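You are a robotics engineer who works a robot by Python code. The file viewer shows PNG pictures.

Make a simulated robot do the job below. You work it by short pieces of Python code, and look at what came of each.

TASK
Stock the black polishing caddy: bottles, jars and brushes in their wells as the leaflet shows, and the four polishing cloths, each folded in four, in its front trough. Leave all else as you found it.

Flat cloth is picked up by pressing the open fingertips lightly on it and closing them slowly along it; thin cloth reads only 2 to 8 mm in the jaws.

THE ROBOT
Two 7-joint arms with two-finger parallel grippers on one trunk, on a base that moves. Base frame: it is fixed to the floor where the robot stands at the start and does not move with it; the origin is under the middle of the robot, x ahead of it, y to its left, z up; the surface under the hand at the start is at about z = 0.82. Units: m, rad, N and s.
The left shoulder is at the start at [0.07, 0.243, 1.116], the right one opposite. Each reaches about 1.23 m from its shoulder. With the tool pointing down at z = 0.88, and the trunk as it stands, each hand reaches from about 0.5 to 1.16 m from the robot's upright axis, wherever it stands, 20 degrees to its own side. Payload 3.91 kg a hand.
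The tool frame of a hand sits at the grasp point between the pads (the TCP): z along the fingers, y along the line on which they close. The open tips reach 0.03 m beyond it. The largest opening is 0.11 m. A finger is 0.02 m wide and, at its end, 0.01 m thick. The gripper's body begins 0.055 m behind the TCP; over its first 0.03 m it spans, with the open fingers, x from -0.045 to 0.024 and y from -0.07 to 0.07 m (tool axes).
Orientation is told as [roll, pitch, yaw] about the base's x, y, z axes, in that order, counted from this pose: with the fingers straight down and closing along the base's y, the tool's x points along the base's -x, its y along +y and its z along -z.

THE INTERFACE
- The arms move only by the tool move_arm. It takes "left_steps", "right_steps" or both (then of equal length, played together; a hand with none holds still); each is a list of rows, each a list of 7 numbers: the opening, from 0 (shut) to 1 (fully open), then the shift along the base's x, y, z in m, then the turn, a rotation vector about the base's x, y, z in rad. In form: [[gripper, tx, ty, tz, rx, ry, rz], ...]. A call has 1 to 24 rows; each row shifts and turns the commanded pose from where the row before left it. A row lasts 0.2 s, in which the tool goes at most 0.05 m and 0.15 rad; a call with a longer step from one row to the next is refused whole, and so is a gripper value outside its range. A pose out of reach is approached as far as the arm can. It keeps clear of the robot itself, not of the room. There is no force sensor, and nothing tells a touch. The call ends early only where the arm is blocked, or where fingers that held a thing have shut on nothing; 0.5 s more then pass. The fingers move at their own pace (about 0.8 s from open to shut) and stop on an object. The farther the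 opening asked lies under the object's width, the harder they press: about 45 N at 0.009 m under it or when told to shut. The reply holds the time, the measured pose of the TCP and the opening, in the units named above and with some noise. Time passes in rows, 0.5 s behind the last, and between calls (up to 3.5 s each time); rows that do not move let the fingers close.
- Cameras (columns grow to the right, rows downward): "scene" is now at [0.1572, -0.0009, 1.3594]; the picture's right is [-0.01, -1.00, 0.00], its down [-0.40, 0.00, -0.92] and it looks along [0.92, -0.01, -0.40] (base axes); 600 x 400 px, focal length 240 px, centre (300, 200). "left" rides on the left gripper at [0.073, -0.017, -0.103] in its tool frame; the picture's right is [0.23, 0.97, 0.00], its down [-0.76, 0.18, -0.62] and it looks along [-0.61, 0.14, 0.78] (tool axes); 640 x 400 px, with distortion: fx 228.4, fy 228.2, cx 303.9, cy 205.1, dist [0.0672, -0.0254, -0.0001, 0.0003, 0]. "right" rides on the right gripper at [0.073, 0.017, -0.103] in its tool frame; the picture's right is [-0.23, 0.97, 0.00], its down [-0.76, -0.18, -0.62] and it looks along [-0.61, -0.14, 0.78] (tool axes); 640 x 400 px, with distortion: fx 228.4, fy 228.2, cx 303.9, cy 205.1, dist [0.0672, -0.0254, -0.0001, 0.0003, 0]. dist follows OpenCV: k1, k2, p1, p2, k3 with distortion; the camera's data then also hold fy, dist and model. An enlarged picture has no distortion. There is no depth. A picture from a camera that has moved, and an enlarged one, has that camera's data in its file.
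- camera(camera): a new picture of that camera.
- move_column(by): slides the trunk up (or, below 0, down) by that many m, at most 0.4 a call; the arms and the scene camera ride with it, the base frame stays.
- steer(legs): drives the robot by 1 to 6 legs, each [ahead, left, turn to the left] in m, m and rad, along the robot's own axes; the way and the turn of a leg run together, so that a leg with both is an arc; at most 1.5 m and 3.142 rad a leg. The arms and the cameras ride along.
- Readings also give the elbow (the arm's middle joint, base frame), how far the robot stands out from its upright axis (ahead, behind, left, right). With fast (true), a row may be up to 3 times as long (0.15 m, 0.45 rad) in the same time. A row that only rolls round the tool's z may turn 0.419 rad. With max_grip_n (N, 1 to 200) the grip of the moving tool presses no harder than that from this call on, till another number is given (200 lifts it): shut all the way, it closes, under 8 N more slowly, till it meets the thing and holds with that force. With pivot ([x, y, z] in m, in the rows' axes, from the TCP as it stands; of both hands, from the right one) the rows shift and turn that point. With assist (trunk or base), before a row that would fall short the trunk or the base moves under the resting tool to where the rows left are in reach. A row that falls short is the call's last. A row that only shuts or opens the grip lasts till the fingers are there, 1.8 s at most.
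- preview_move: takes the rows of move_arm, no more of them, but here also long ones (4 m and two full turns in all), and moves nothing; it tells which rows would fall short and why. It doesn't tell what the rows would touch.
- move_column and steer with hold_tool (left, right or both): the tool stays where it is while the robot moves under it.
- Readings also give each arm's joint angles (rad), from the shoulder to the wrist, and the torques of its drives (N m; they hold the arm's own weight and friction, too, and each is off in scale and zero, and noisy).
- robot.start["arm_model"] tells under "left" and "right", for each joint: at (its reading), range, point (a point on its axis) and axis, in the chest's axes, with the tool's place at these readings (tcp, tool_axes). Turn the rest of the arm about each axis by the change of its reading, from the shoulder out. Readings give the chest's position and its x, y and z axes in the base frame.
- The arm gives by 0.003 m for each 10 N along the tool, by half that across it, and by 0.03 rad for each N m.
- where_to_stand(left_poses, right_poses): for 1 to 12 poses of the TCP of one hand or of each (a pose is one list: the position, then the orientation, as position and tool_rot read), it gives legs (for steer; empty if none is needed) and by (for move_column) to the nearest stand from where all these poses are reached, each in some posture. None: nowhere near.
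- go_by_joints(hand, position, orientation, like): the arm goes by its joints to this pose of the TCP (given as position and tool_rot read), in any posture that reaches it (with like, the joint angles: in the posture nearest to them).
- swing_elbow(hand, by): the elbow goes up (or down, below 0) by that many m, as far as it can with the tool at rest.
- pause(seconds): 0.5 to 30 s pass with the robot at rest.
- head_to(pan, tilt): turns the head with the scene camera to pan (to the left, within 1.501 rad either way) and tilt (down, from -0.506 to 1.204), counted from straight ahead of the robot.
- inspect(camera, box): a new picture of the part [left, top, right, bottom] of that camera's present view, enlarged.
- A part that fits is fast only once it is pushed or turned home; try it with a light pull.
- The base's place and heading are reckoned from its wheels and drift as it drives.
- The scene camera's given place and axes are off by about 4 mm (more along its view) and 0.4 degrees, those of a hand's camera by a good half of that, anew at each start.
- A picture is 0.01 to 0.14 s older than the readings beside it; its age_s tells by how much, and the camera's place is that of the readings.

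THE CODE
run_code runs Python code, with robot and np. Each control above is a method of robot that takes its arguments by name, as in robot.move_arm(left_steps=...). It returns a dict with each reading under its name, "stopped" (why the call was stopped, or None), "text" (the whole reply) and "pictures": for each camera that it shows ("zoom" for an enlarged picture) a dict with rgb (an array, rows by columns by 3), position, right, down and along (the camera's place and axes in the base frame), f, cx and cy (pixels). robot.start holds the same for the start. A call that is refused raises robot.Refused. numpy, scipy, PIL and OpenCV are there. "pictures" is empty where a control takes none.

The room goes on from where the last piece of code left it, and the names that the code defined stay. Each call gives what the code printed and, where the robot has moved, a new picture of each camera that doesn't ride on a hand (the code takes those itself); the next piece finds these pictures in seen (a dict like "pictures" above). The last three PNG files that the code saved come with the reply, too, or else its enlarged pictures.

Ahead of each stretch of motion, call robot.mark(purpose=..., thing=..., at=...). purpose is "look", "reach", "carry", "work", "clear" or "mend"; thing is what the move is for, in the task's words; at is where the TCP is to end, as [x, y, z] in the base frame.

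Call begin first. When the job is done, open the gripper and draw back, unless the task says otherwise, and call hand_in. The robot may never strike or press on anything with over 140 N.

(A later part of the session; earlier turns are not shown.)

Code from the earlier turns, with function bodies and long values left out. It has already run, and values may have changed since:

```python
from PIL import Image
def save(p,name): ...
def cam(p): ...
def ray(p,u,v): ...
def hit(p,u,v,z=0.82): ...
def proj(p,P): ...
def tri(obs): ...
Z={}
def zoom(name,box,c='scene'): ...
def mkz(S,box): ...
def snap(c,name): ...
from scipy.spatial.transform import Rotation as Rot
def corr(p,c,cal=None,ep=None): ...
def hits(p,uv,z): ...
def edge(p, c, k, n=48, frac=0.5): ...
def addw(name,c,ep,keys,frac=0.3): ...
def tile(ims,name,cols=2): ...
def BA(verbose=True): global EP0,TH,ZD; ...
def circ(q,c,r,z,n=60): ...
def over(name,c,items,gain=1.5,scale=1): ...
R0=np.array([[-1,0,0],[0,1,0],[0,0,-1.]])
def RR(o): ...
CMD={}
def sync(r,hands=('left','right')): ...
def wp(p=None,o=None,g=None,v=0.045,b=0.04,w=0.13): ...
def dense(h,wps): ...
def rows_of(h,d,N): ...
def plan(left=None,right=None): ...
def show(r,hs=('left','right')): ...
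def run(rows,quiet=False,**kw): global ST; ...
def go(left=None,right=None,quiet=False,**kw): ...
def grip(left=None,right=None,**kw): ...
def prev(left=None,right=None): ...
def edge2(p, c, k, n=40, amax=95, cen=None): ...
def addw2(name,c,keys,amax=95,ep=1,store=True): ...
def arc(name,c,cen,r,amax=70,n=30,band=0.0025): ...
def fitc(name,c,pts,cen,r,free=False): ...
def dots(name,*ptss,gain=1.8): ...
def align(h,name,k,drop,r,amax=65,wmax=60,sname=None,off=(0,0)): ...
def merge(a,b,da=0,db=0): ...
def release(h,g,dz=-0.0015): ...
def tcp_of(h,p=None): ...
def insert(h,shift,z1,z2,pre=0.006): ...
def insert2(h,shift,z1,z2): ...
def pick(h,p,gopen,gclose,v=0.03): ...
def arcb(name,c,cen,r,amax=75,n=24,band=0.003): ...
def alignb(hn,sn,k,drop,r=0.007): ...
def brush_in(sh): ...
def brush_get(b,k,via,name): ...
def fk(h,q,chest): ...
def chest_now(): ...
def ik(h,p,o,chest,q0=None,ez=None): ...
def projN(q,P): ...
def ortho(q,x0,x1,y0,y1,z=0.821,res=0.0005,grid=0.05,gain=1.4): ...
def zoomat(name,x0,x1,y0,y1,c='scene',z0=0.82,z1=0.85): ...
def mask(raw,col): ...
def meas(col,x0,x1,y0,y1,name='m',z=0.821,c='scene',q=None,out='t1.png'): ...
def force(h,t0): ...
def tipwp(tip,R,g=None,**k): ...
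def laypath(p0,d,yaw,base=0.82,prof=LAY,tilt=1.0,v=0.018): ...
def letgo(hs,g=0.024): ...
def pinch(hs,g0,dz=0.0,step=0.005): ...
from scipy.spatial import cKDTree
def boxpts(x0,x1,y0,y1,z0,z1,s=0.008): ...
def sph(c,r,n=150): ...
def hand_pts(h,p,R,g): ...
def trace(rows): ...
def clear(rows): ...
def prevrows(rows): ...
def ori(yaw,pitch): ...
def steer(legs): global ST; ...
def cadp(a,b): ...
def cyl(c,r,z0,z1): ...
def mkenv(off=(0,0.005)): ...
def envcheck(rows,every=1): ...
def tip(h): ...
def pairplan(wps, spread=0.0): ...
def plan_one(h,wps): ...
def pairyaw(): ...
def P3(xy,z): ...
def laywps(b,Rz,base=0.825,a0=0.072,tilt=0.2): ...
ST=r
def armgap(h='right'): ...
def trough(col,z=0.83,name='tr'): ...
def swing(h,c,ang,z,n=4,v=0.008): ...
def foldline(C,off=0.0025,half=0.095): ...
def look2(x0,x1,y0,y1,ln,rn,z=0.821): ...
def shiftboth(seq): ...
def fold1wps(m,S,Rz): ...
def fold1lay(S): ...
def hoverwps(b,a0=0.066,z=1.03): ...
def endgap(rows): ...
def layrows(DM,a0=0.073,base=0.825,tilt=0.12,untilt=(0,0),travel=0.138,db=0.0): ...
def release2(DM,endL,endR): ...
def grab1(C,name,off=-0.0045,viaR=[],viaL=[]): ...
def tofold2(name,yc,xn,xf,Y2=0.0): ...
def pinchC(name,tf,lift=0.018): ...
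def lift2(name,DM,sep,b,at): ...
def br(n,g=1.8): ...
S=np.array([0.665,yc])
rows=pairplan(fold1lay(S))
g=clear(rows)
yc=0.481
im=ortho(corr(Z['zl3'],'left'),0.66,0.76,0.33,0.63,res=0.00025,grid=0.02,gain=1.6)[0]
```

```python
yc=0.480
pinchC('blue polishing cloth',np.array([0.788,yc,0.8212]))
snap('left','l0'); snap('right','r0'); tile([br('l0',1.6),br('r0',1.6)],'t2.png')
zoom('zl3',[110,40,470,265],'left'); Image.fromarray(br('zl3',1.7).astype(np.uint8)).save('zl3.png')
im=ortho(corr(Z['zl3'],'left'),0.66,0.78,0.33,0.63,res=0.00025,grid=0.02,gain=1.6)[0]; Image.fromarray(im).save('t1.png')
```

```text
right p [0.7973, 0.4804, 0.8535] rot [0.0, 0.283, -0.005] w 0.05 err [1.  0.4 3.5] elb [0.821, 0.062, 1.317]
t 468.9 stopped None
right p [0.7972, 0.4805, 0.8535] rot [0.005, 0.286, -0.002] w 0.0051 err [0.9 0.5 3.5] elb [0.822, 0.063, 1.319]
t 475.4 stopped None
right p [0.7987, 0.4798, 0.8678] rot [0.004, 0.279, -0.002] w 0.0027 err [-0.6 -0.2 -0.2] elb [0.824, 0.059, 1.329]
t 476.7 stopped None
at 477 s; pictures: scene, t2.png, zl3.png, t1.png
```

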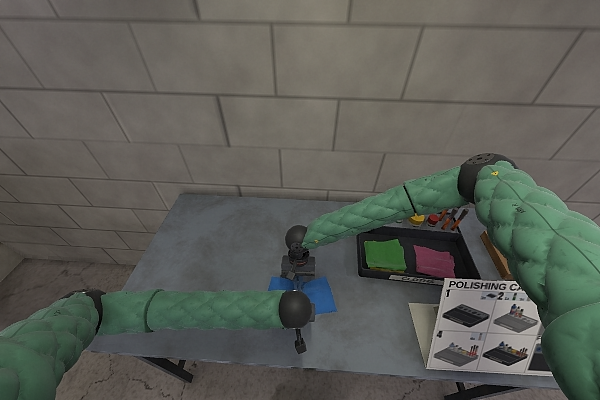

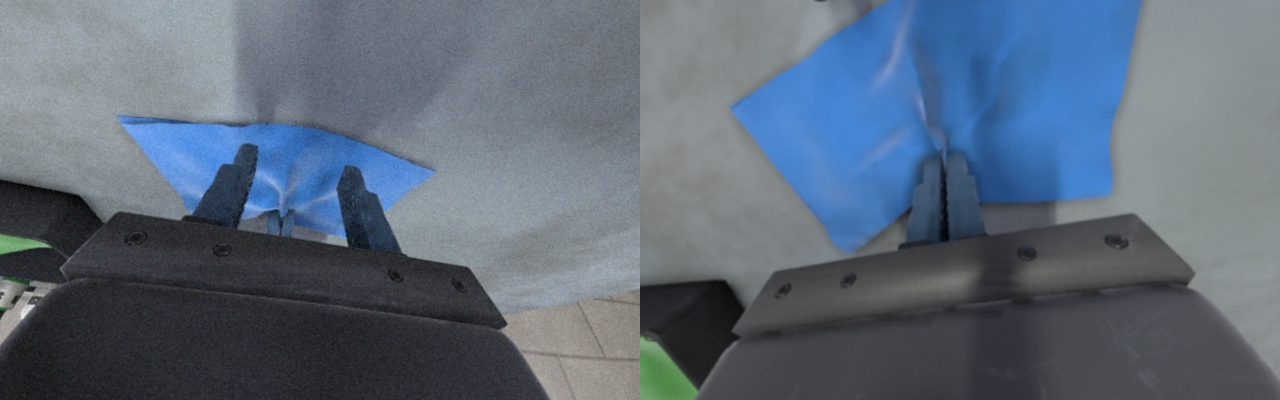

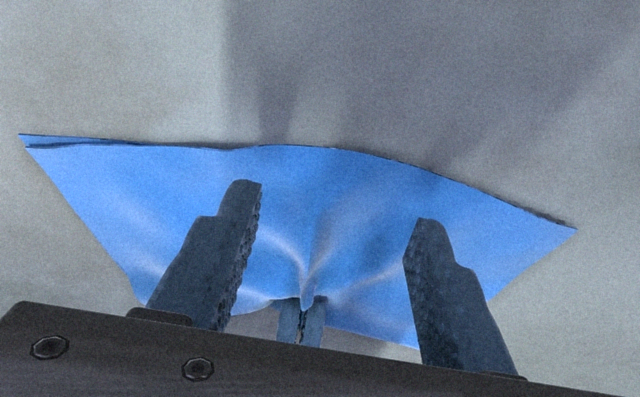

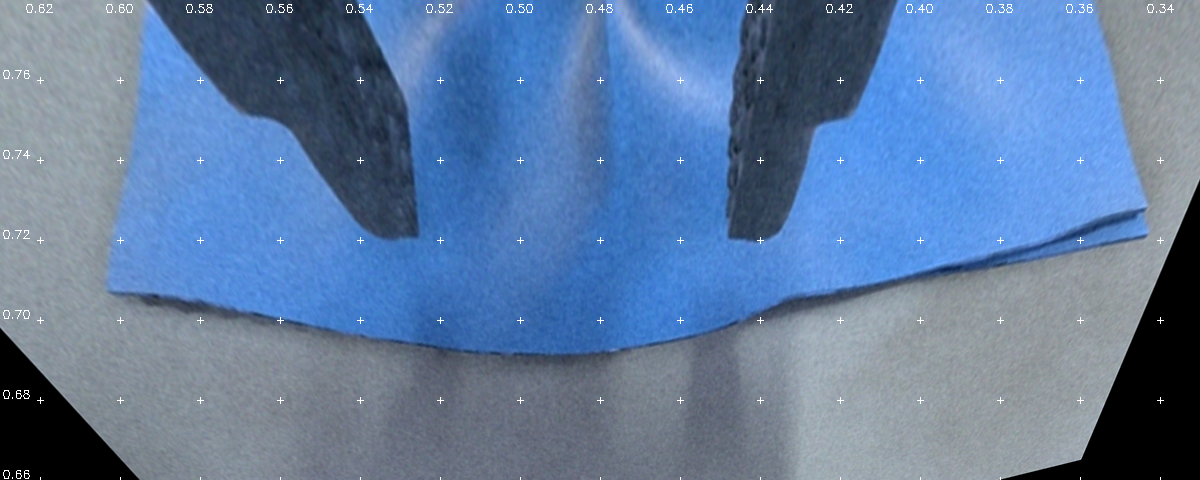

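```python
t=tip('right'); print(t)
RF=ori(0,0.39)
rows=plan(right=[tipwp(t+[0.002,0,0.02],RF,v=0.006)]); clear(rows)
run(rows)
snap('left','l0'); snap('right','r0'); tile([br('l0',1.6),br('r0',1.6)],'t2.png')
zoom('zl3',[130,70,450,270],'left'); Image.fromarray(br('zl3',1.7).astype(np.uint8)).resize((1280,794),Image.BICUBIC).save('zl3.png')
im=ortho(corr(Z['zl3'],'left'),0.66,0.80,0.33,0.63,res=0.00025,grid=0.02,gain=1.6)[0]; Image.fromarray(im).save('t1.png')
```

```text
[0.791  0.48   0.8392]
n 5 hand gap [0.021 0.028 0.035 0.041 0.044] lowest 0.8388
right p [0.8048, 0.4802, 0.8873] rot [0.0, 0.389, -0.002] w 0.0027 err [0.4 0.2 0.4] elb [0.823, 0.054, 1.33]
t 478.2 stopped None
at 478 s; pictures: scene, t2.png, zl3.png, t1.png
```

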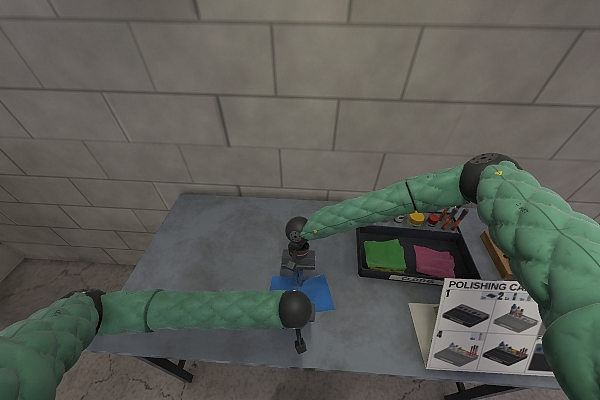

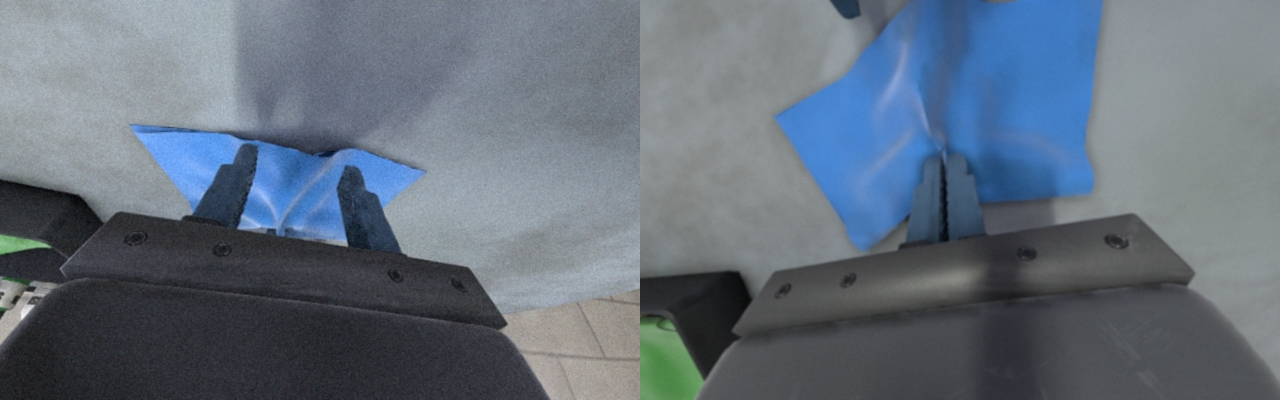

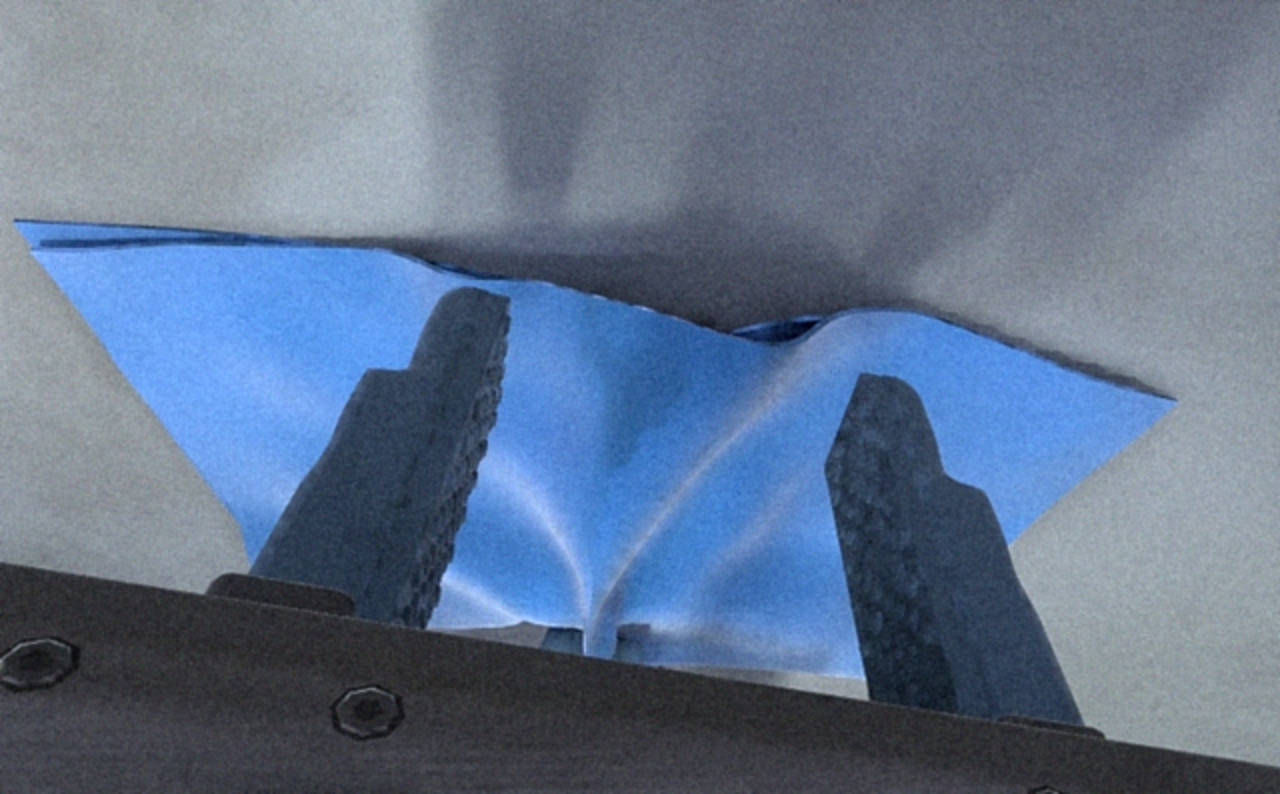

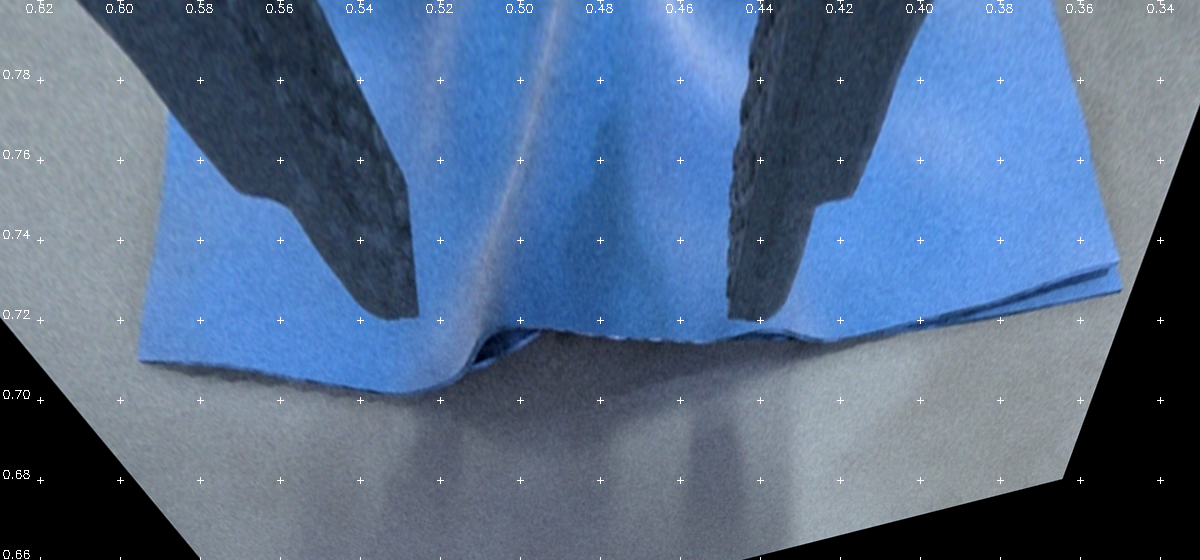

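```python
t=tip('right'); print(t)
rows=plan(right=[tipwp(t+[0.0,0,0.018],RF,v=0.006)]); clear(rows)
run(rows)
snap('left','l0'); snap('right','r0'); tile([br('l0',1.6),br('r0',1.6)],'t2.png')
zoom('zl3',[130,80,450,280],'left'); Image.fromarray(br('zl3',1.7).astype(np.uint8)).resize((1280,794),Image.BICUBIC).save('zl3.png')
q=corr(Z['zl3'],'left'); print(q['position'])
im=ortho(q,0.67,0.80,0.33,0.63,res=0.00025,grid=0.02,gain=1.6)[0]; Image.fromarray(im).save('t1.png')
```

```text
[0.793  0.48   0.8592]
n 4 hand gap [0.045 0.047 0.049 0.05 ] lowest 0.8584
right p [0.8046, 0.4801, 0.9045] rot [0.0, 0.389, -0.002] w 0.0027 err [ 0.2  0.1 -0.4] elb [0.824, 0.05, 1.34]
t 479.5 stopped None
[0.5834 0.4667 0.9677]
at 480 s; pictures: scene, t2.png, zl3.png, t1.png
```

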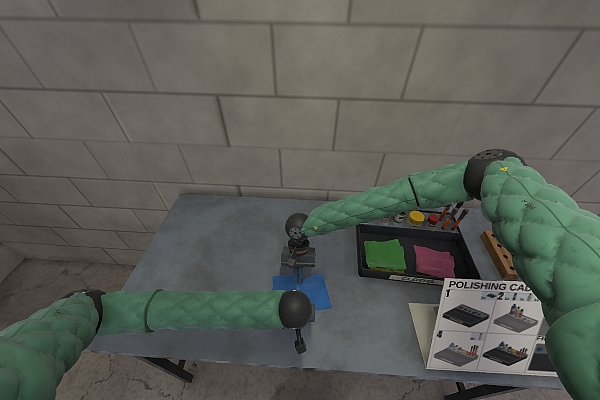

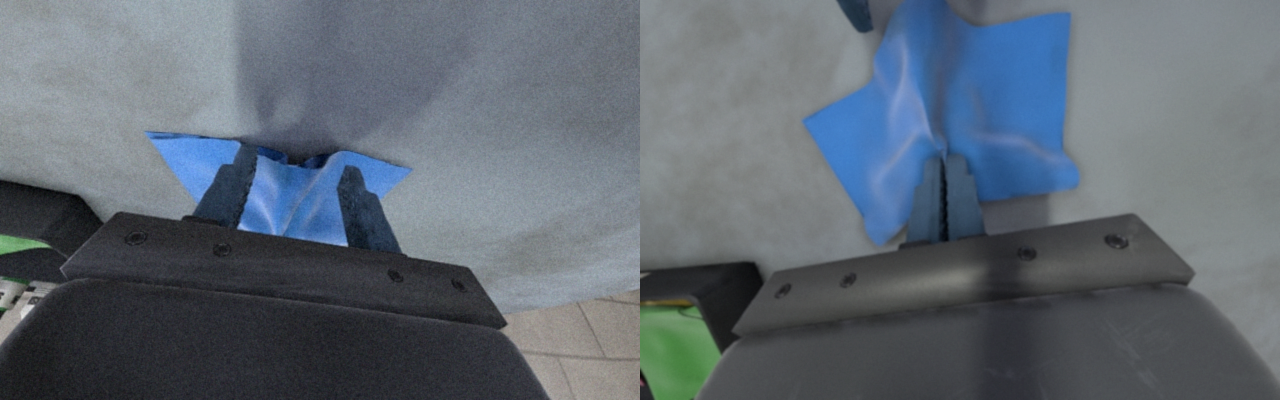

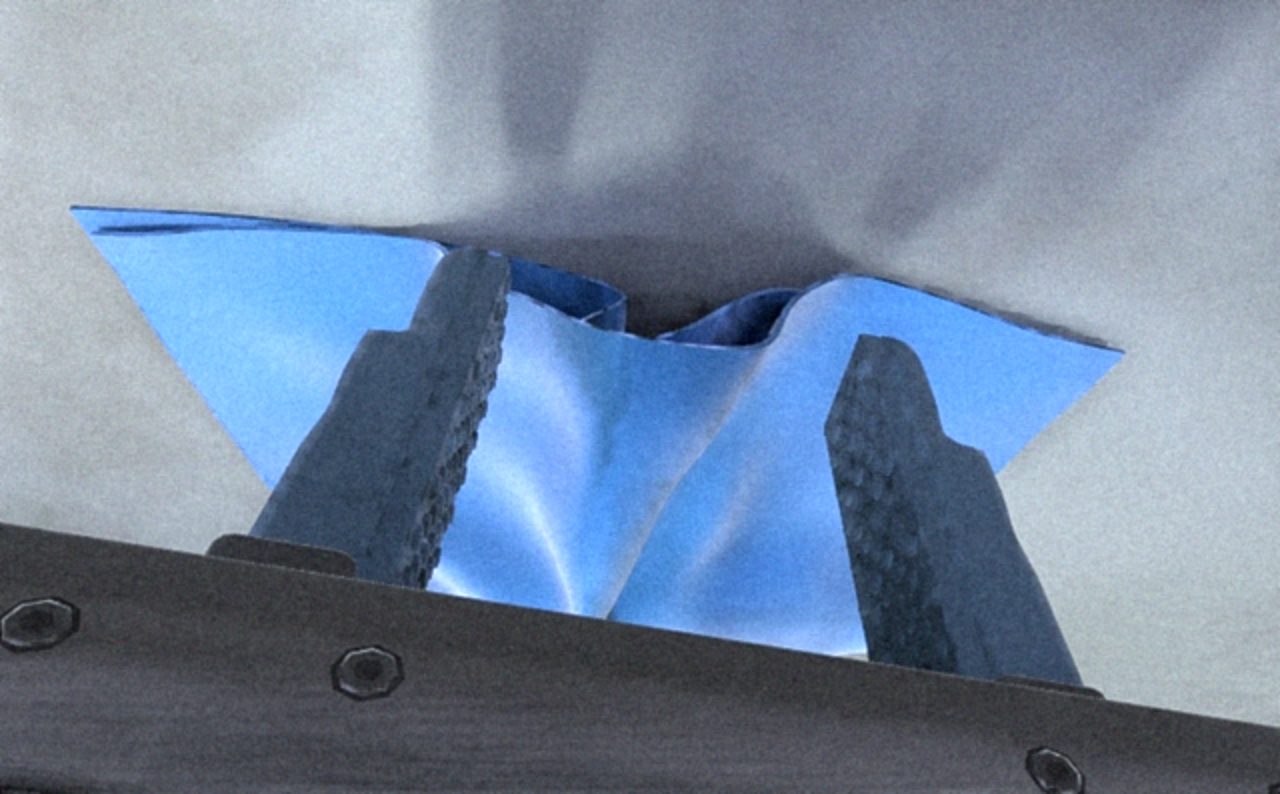

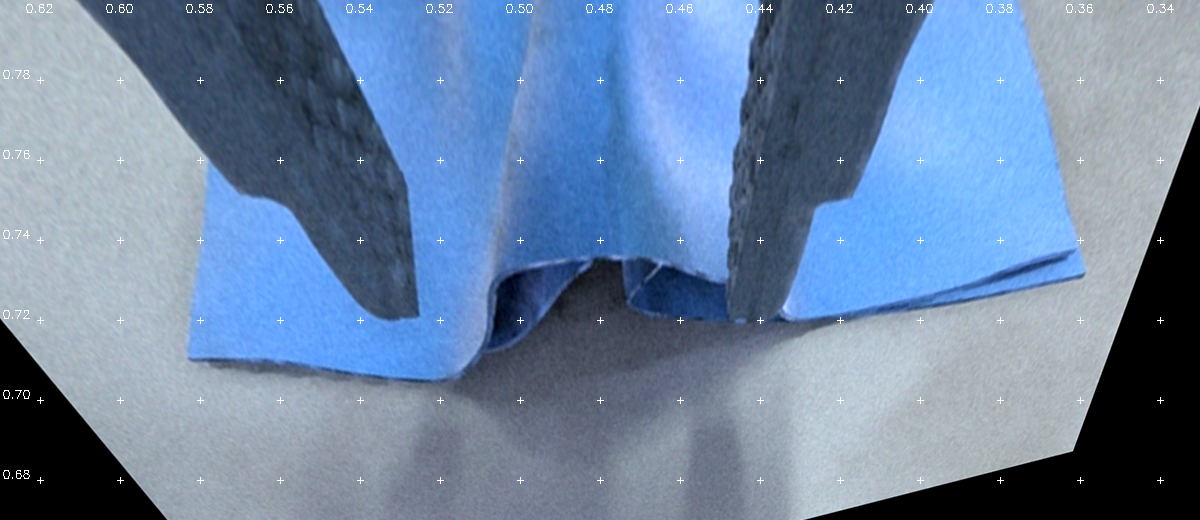

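```python
RN=ori(0.05,-0.30)
CMD['left']['p']=CMD['left']['p']+0.5*(np.array(ST['left_position'])-CMD['left']['p'])
rows=plan(left=[tipwp([0.712,0.474,0.856],RN,0.084,v=0.008,b=0.008),tipwp([0.727,0.472,0.838],RN,0.084,v=0.008,b=0.006),tipwp([0.728,0.472,0.8268],RN,0.084,v=0.005)])
g=clear(rows); prevrows(rows); print([round(r[0]*0.11,3) for r in rows['left']])
```

```text
n 9 hand gap [0.047 0.042 0.037 0.035 0.034 0.034 0.037 0.039 0.039] lowest 0.8238
every row is in reach
[0.061, 0.072, 0.083, 0.084, 0.084, 0.084, 0.084, 0.084, 0.084]
at 480 s; pictures: scene
```

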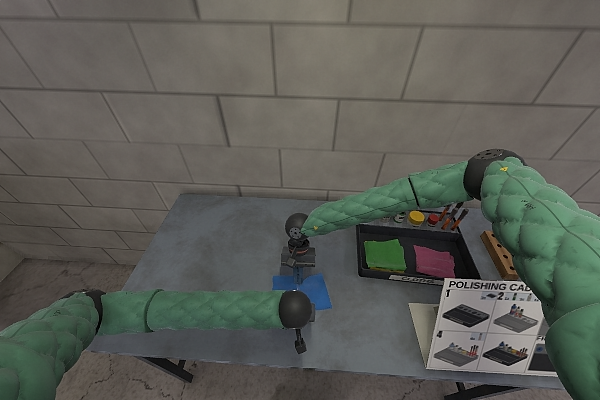

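```python
robot.mark(purpose='work',thing='blue polishing cloth: second fold',at=[0.719,0.472,0.856])
run(rows)
snap('left','l0'); snap('right','r0'); tile([br('l0',1.6),br('r0',1.6)],'t2.png')
zoom('zl3',[130,60,450,260],'left'); Image.fromarray(br('zl3',1.7).astype(np.uint8)).resize((1280,794),Image.BICUBIC).save('zl3.png')
```

```text
left p [0.719, 0.4721, 0.8555] rot [0.0, -0.3, 0.047] w 0.0828 err [-0.1  0.5  0. ] elb [0.588, 0.964, 1.072]
t 481.6 stopped None
at 482 s; pictures: scene, r0.png, t2.png, zl3.png
```

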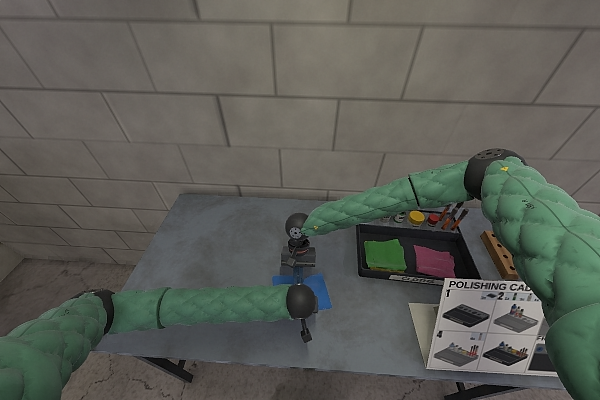

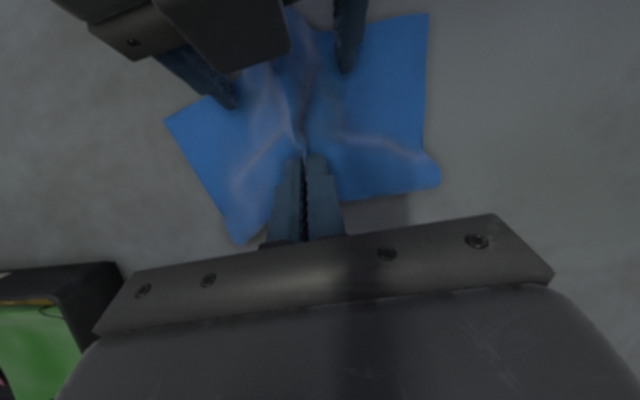

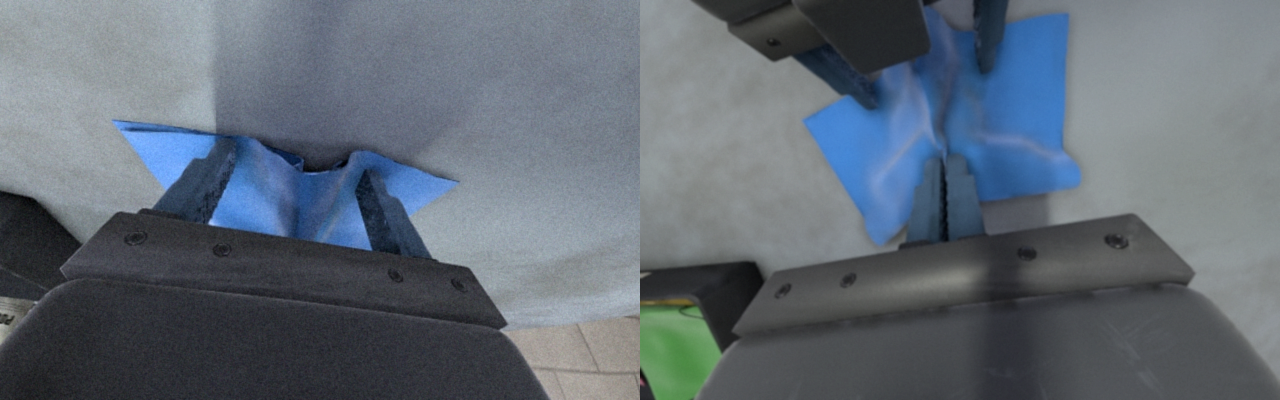

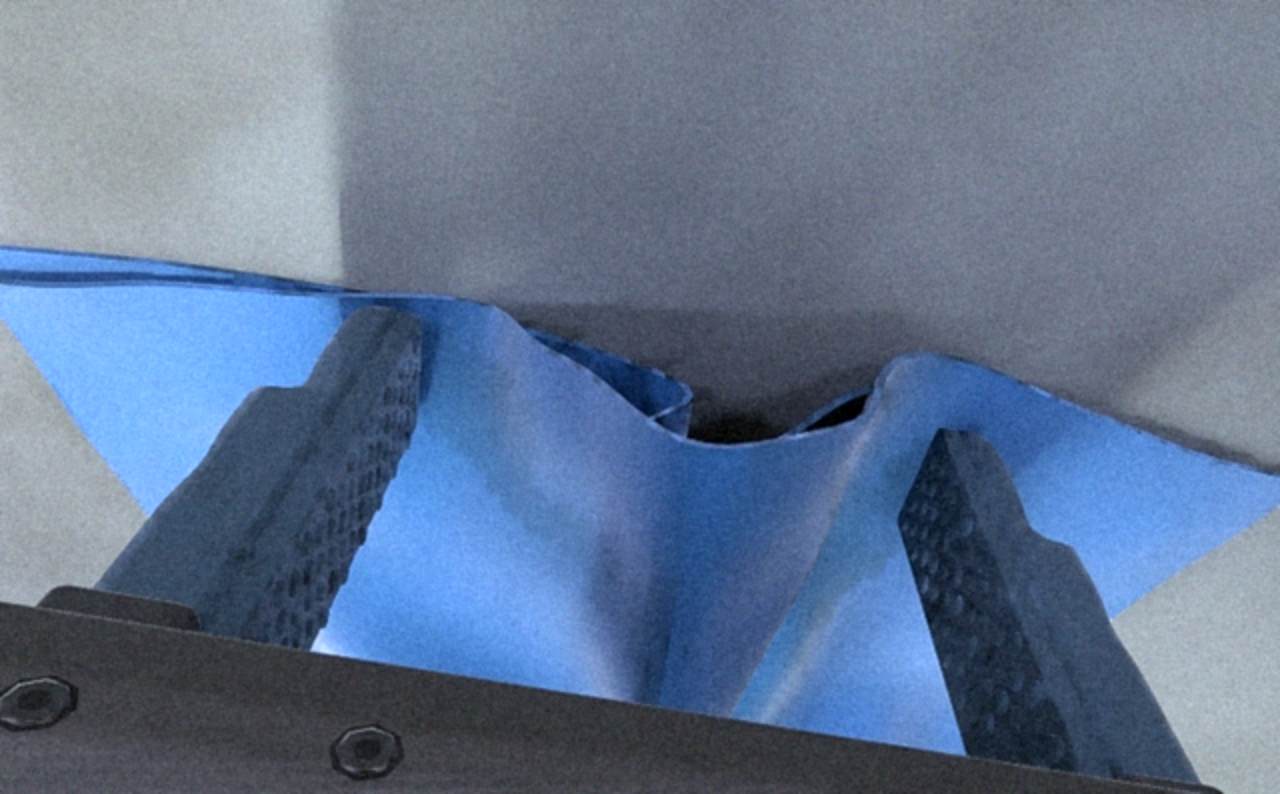

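```python
pinch(('left',),0.084,step=0.008)
snap('left','l0'); snap('right','r0'); tile([br('l0',1.6),br('r0',1.6)],'t2.png')
zoom('zl3',[130,60,450,260],'left'); Image.fromarray(br('zl3',1.7).astype(np.uint8)).resize((1280,794),Image.BICUBIC).save('zl3.png')
q=corr(Z['zl3'],'left')
im=ortho(q,0.68,0.82,0.35,0.61,res=0.00025,grid=0.02,gain=1.6)[0]; Image.fromarray(im).save('t1.png')
```

```text
left p [0.7185, 0.4716, 0.8552] rot [0.002, -0.3, 0.047] w 0.0042 err [-0.6  0.  -0.3] elb [0.587, 0.963, 1.071]
t 486.3 stopped None
at 486 s; pictures: scene, t2.png, zl3.png, t1.png
```

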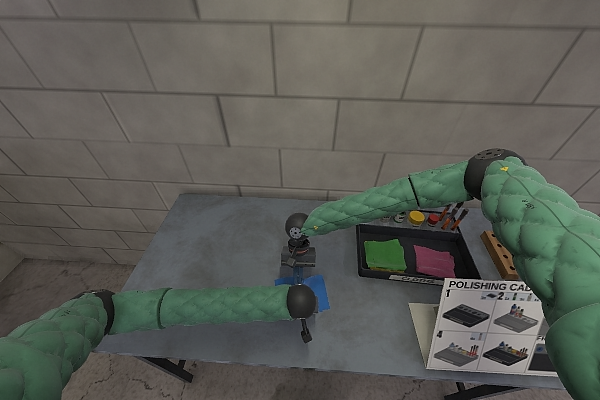

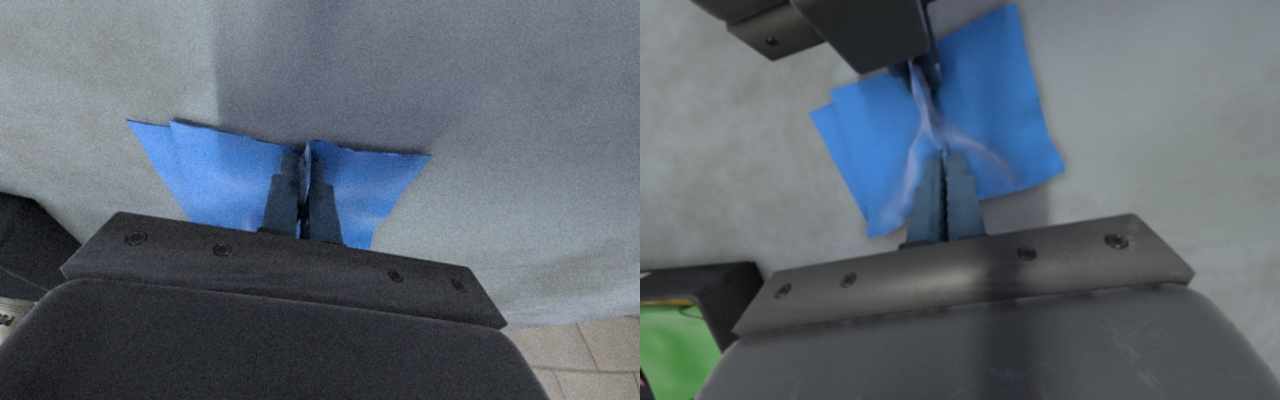

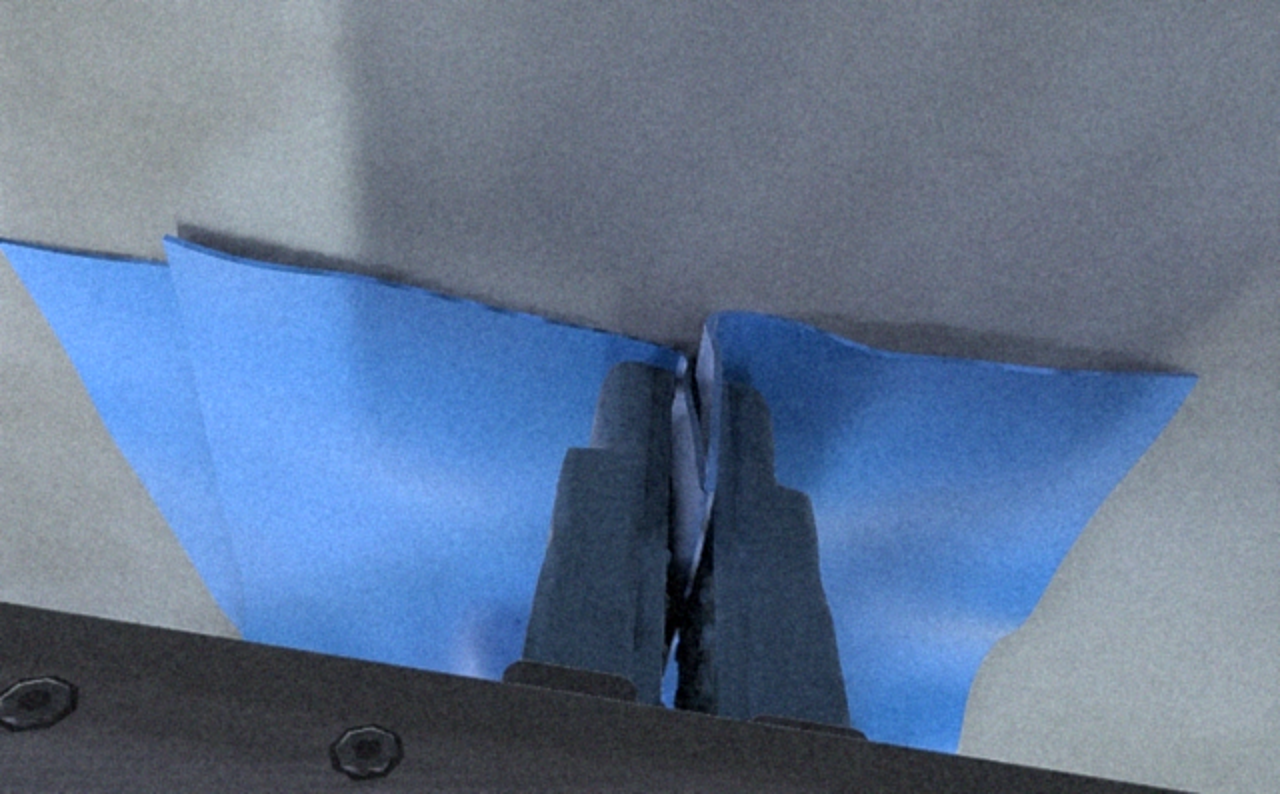

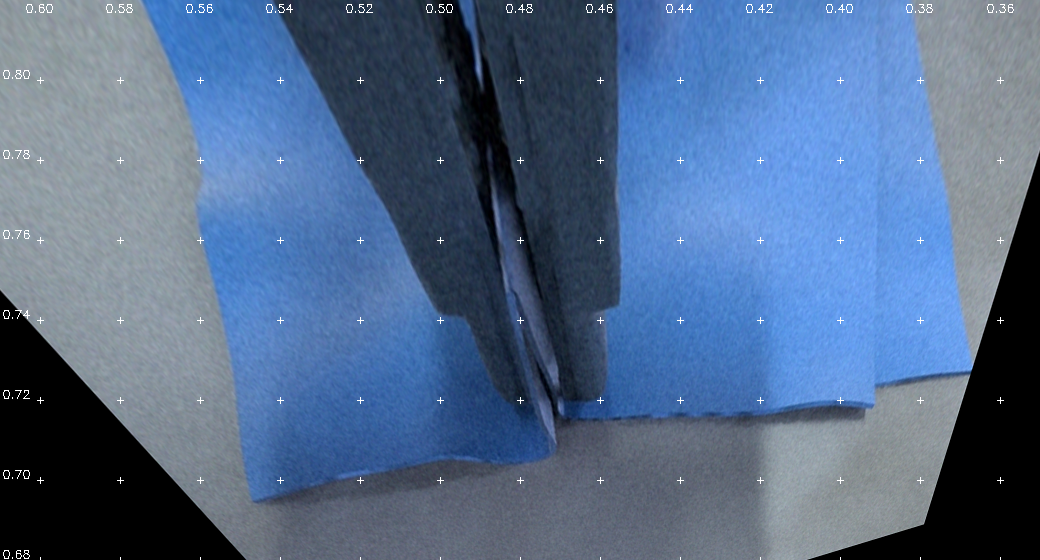

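```python
DM=0.033; sep=0.072
tl,tr=tip('left'),tip('right'); print(tl,tr)
m=(tl+tr)/2; ya=0.04; u=np.array([np.cos(ya),np.sin(ya)])
TL=P3(m[:2]-u*sep/2,1.03-DM); TR=P3(m[:2]+u*sep/2,1.03)
rows=plan([tipwp(TL,ori(ya,-0.25),v=0.02)],[tipwp(TR,ori(ya,0.46),v=0.02)]); g=clear(rows); prevrows(rows)
for st in trace(rows):
    A={h:st[h][0]+(0.03-d)*(st[h][1].as_matrix()@R0[:,2]) for h,d in (('left',0.054),('right',0.022))}
    print(round(np.linalg.norm(A['left']-A['right']),4),end=' ')
```

```text
[0.728  0.472  0.8268] [0.793  0.48   0.8772]
n 10 hand gap [0.04  0.04  0.04  0.039 0.039 0.038 0.038 0.037 0.037 0.037] lowest 0.8333
every row is in reach
0.0918 0.092 0.0923 0.0926 0.0929 0.0933 0.0938 0.0943 0.0948 0.0951
at 486 s; pictures: scene
```

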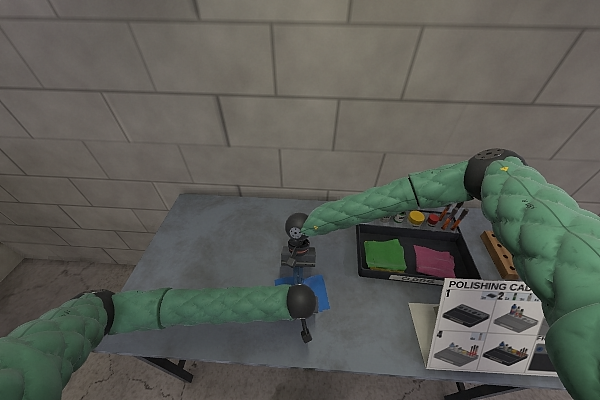

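```python
sep=0.0715
TL=P3(m[:2]-u*sep/2,1.03-DM); TR=P3(m[:2]+u*sep/2,1.03)
rows=plan([tipwp(TL,ori(ya,-0.24),v=0.02)],[tipwp(TR,ori(ya,0.42),v=0.02)]); g=clear(rows); assert g>0.02
robot.mark(purpose='carry',thing='blue polishing cloth',at=[0.88,-0.09,0.875])
run(rows)
snap('left','l0'); snap('right','r0'); tile([br('l0',1.6),br('r0',1.6)],'t2.png')
zoom('zl3',[220,20,400,240],'left'); Image.fromarray(br('zl3',1.9).astype(np.uint8)).resize((1280,794),Image.BICUBIC).save('zl3.png')
```

```text
n 10 hand gap [0.039 0.039 0.038 0.037 0.035 0.034 0.033 0.032 0.031 0.03 ] lowest 0.8333
left p [0.7173, 0.475, 1.0261] rot [-0.003, -0.246, 0.045] w 0.0042 err [-0.4  0.7 -0. ] elb [0.638, 0.961, 1.108]
right p [0.8074, 0.4775, 1.0576] rot [-0.003, 0.421, 0.038] w 0.0027 err [-1.  -0.4  0.2] elb [0.828, 0.021, 1.432]
t 489.5 stopped None
at 490 s; pictures: scene, r0.png, t2.png, zl3.png
```

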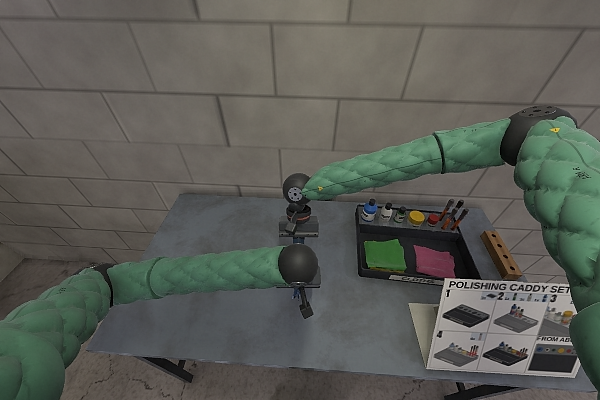

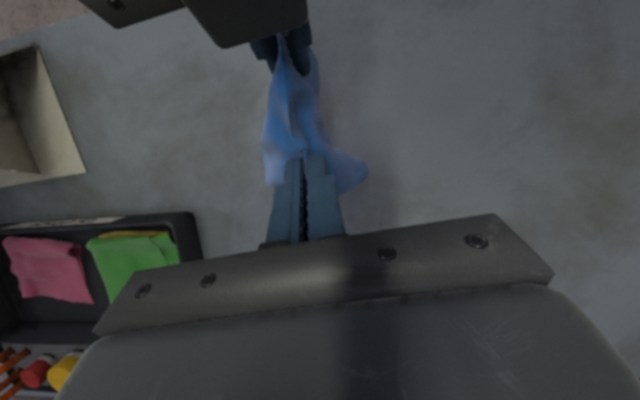

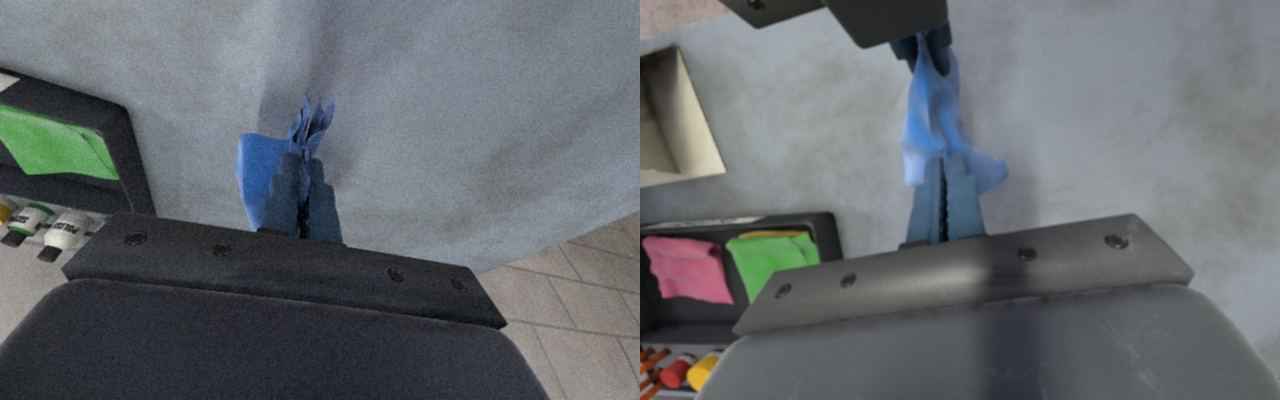

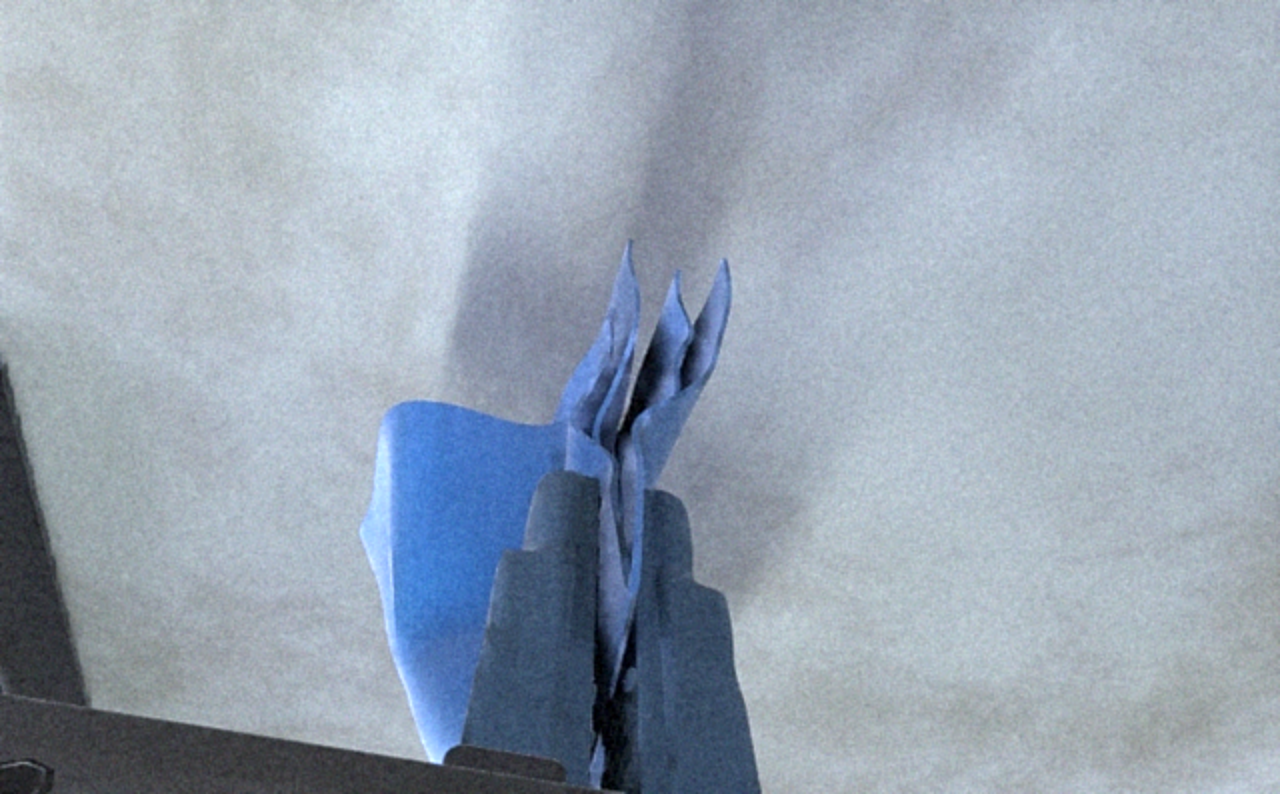

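```python
def apex(h,d): return CMD[h]['p']+(0.03-d)*(CMD[h]['R'].as_matrix()@R0[:,2])
AL,AR=apex('left',0.054),apex('right',0.022); print(AL,AR)
for tl_,tr_ in [(-0.24,0.42),(-0.15,0.42),(-0.10,0.42),(-0.24,0.35),(-0.24,0.3),(-0.17,0.36),(-0.15,0.38),(-0.12,0.36),(-0.1,0.3)]:
    RL_,RR_=ori(ya,tl_),ori(ya,tr_)
    pl=AL-(0.03-0.054)*(RL_.as_matrix()@R0[:,2]); pr=AR-(0.03-0.022)*(RR_.as_matrix()@R0[:,2])
    A=hand_pts('left',pl,RL_,0); B=hand_pts('right',pr,RR_,0); d,i=cKDTree(A).query(B); j=np.argmin(d)
    print(tl_,tr_,round(d[j],4),B[j].round(3))
cs,P=trough('pink',z=0.835)
```

```text
[0.712  0.4741 1.0495] [0.8052 0.4778 1.0501]
-0.24 0.42 0.0299 [0.756 0.494 1.181]
-0.15 0.42 0.0216 [0.753 0.486 1.2  ]
-0.1 0.42 0.014 [0.753 0.486 1.2  ]
-0.24 0.35 0.0213 [0.747 0.494 1.177]
-0.24 0.3 0.0155 [0.747 0.496 1.169]
-0.17 0.36 0.0173 [0.744 0.491 1.202]
-0.15 0.38 0.0166 [0.747 0.486 1.198]
-0.12 0.36 0.0105 [0.744 0.486 1.196]
-0.1 0.3 0.0031 [0.738 0.481 1.2  ]
pink corners NR FR FL NL [[0.853, -0.1015], [0.968, -0.1235], [0.996, 0.0115], [0.875, 0.0335]] centroid [ 0.9199 -0.0472] area 0.0173 rect [151. 131.] 78.5
at 490 s; pictures: tr.png, t1.png
```

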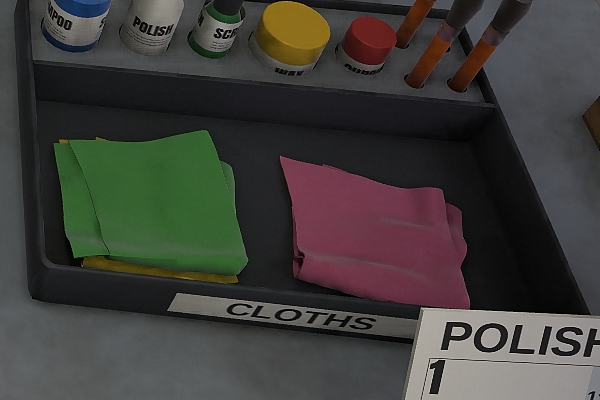

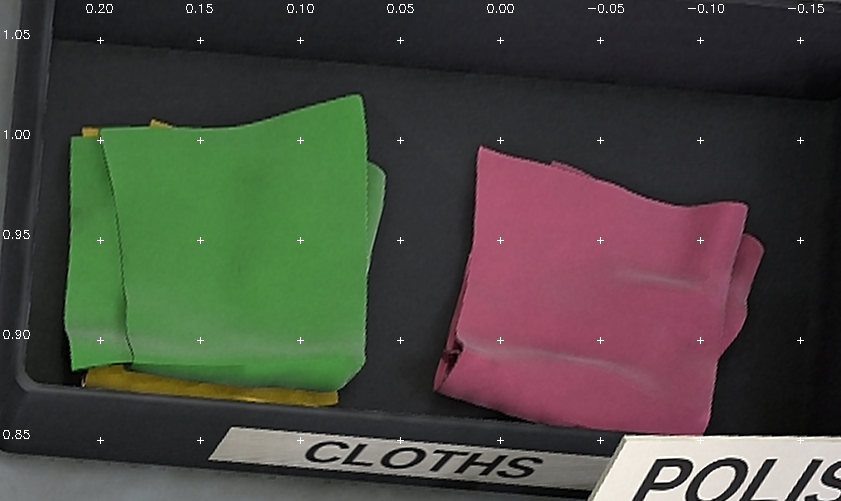

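```python
b=-0.088
hw,Rz=hoverwps(b,a0=0.068,z=1.04); rows=pairplan(hw)
# blend in a small straightening of the left hand about its apex
tr_=trace(rows); N=len(tr_); p0,R_=CMD['left']['p'].copy(),CMD['left']['R']; new=[]
for i,st in enumerate(tr_):
    p,R,g=st['left']; k=min(1,(i+1)/(0.6*N))
    ax=R.as_matrix()@R0[:,1]; A=p-0.024*(R.as_matrix()@R0[:,2])
    R2=Rot.from_rotvec(ax*0.08*k)*R; p2=A+0.024*(R2.as_matrix()@R0[:,2])
    new.append([g]+list(map(float,p2-p0))+list(map(float,(R2*R_.inv()).as_rotvec()))); p0,R_=p2,R2
rows['left']=new
print(R_.as_euler('xyz'),p0)
g=clear(rows); envcheck(rows); prevrows(rows); print(endgap(rows))
```

```text
[-0.     -0.16   -1.6408] [ 1.0098 -0.0069  1.0358]
n 20 hand gap [0.029 0.029 0.029 0.028 0.028 0.028 0.027 0.027 0.026 0.025 0.024 0.023 0.023 0.023 0.023 0.023 0.023 0.023 0.023 0.023] lowest 0.9951
walls min 0.125 at row 9 last 0.133
items min 0.062 at row 19 last 0.062
leaf min 0.108 at row 10 last 0.207
every row is in reach
0.2597851307807118
at 490 s; pictures: scene
```

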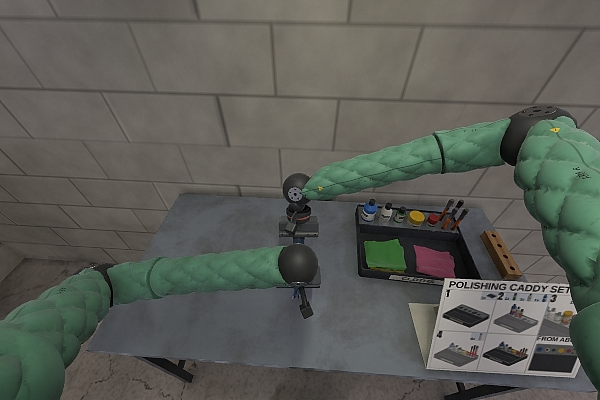

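```python
robot.mark(purpose='carry',thing='blue polishing cloth',at=[0.88,-0.09,0.875])
run(rows)
print(tip('left'),tip('right'),armgap())
snap('left','l0'); snap('right','r0'); tile([br('l0',1.6),br('r0',1.6)],'t2.png')
zoomat('z0',0.93,1.05,-0.16,0.06,z0=0.83,z1=1.08); Image.fromarray(br('z0',1.6).astype(np.uint8)).resize((1200,800),Image.BICUBIC).save('z0.png')
zoom('zl3',[200,20,400,240],'left'); Image.fromarray(br('zl3',1.9).astype(np.uint8)).save('zl3.png')
```

```text
left p [1.0094, -0.0076, 1.036] rot [0.004, -0.159, -1.635] w 0.0042 err [-0.4 -0.7  0.2] elb [0.785, 0.483, 1.271]
right p [1.0022, -0.1002, 1.0662] rot [0.004, 0.422, -1.642] w 0.0027 err [-1.1 -0.8 -1.2] elb [0.54, -0.285, 1.451]
t 495.0 stopped None
[ 1.0095 -0.0117  1.0061] [ 1.0042 -0.0872  1.04  ] 0.2569220003682311
at 495 s; pictures: scene, t2.png, z0.png, zl3.png
```

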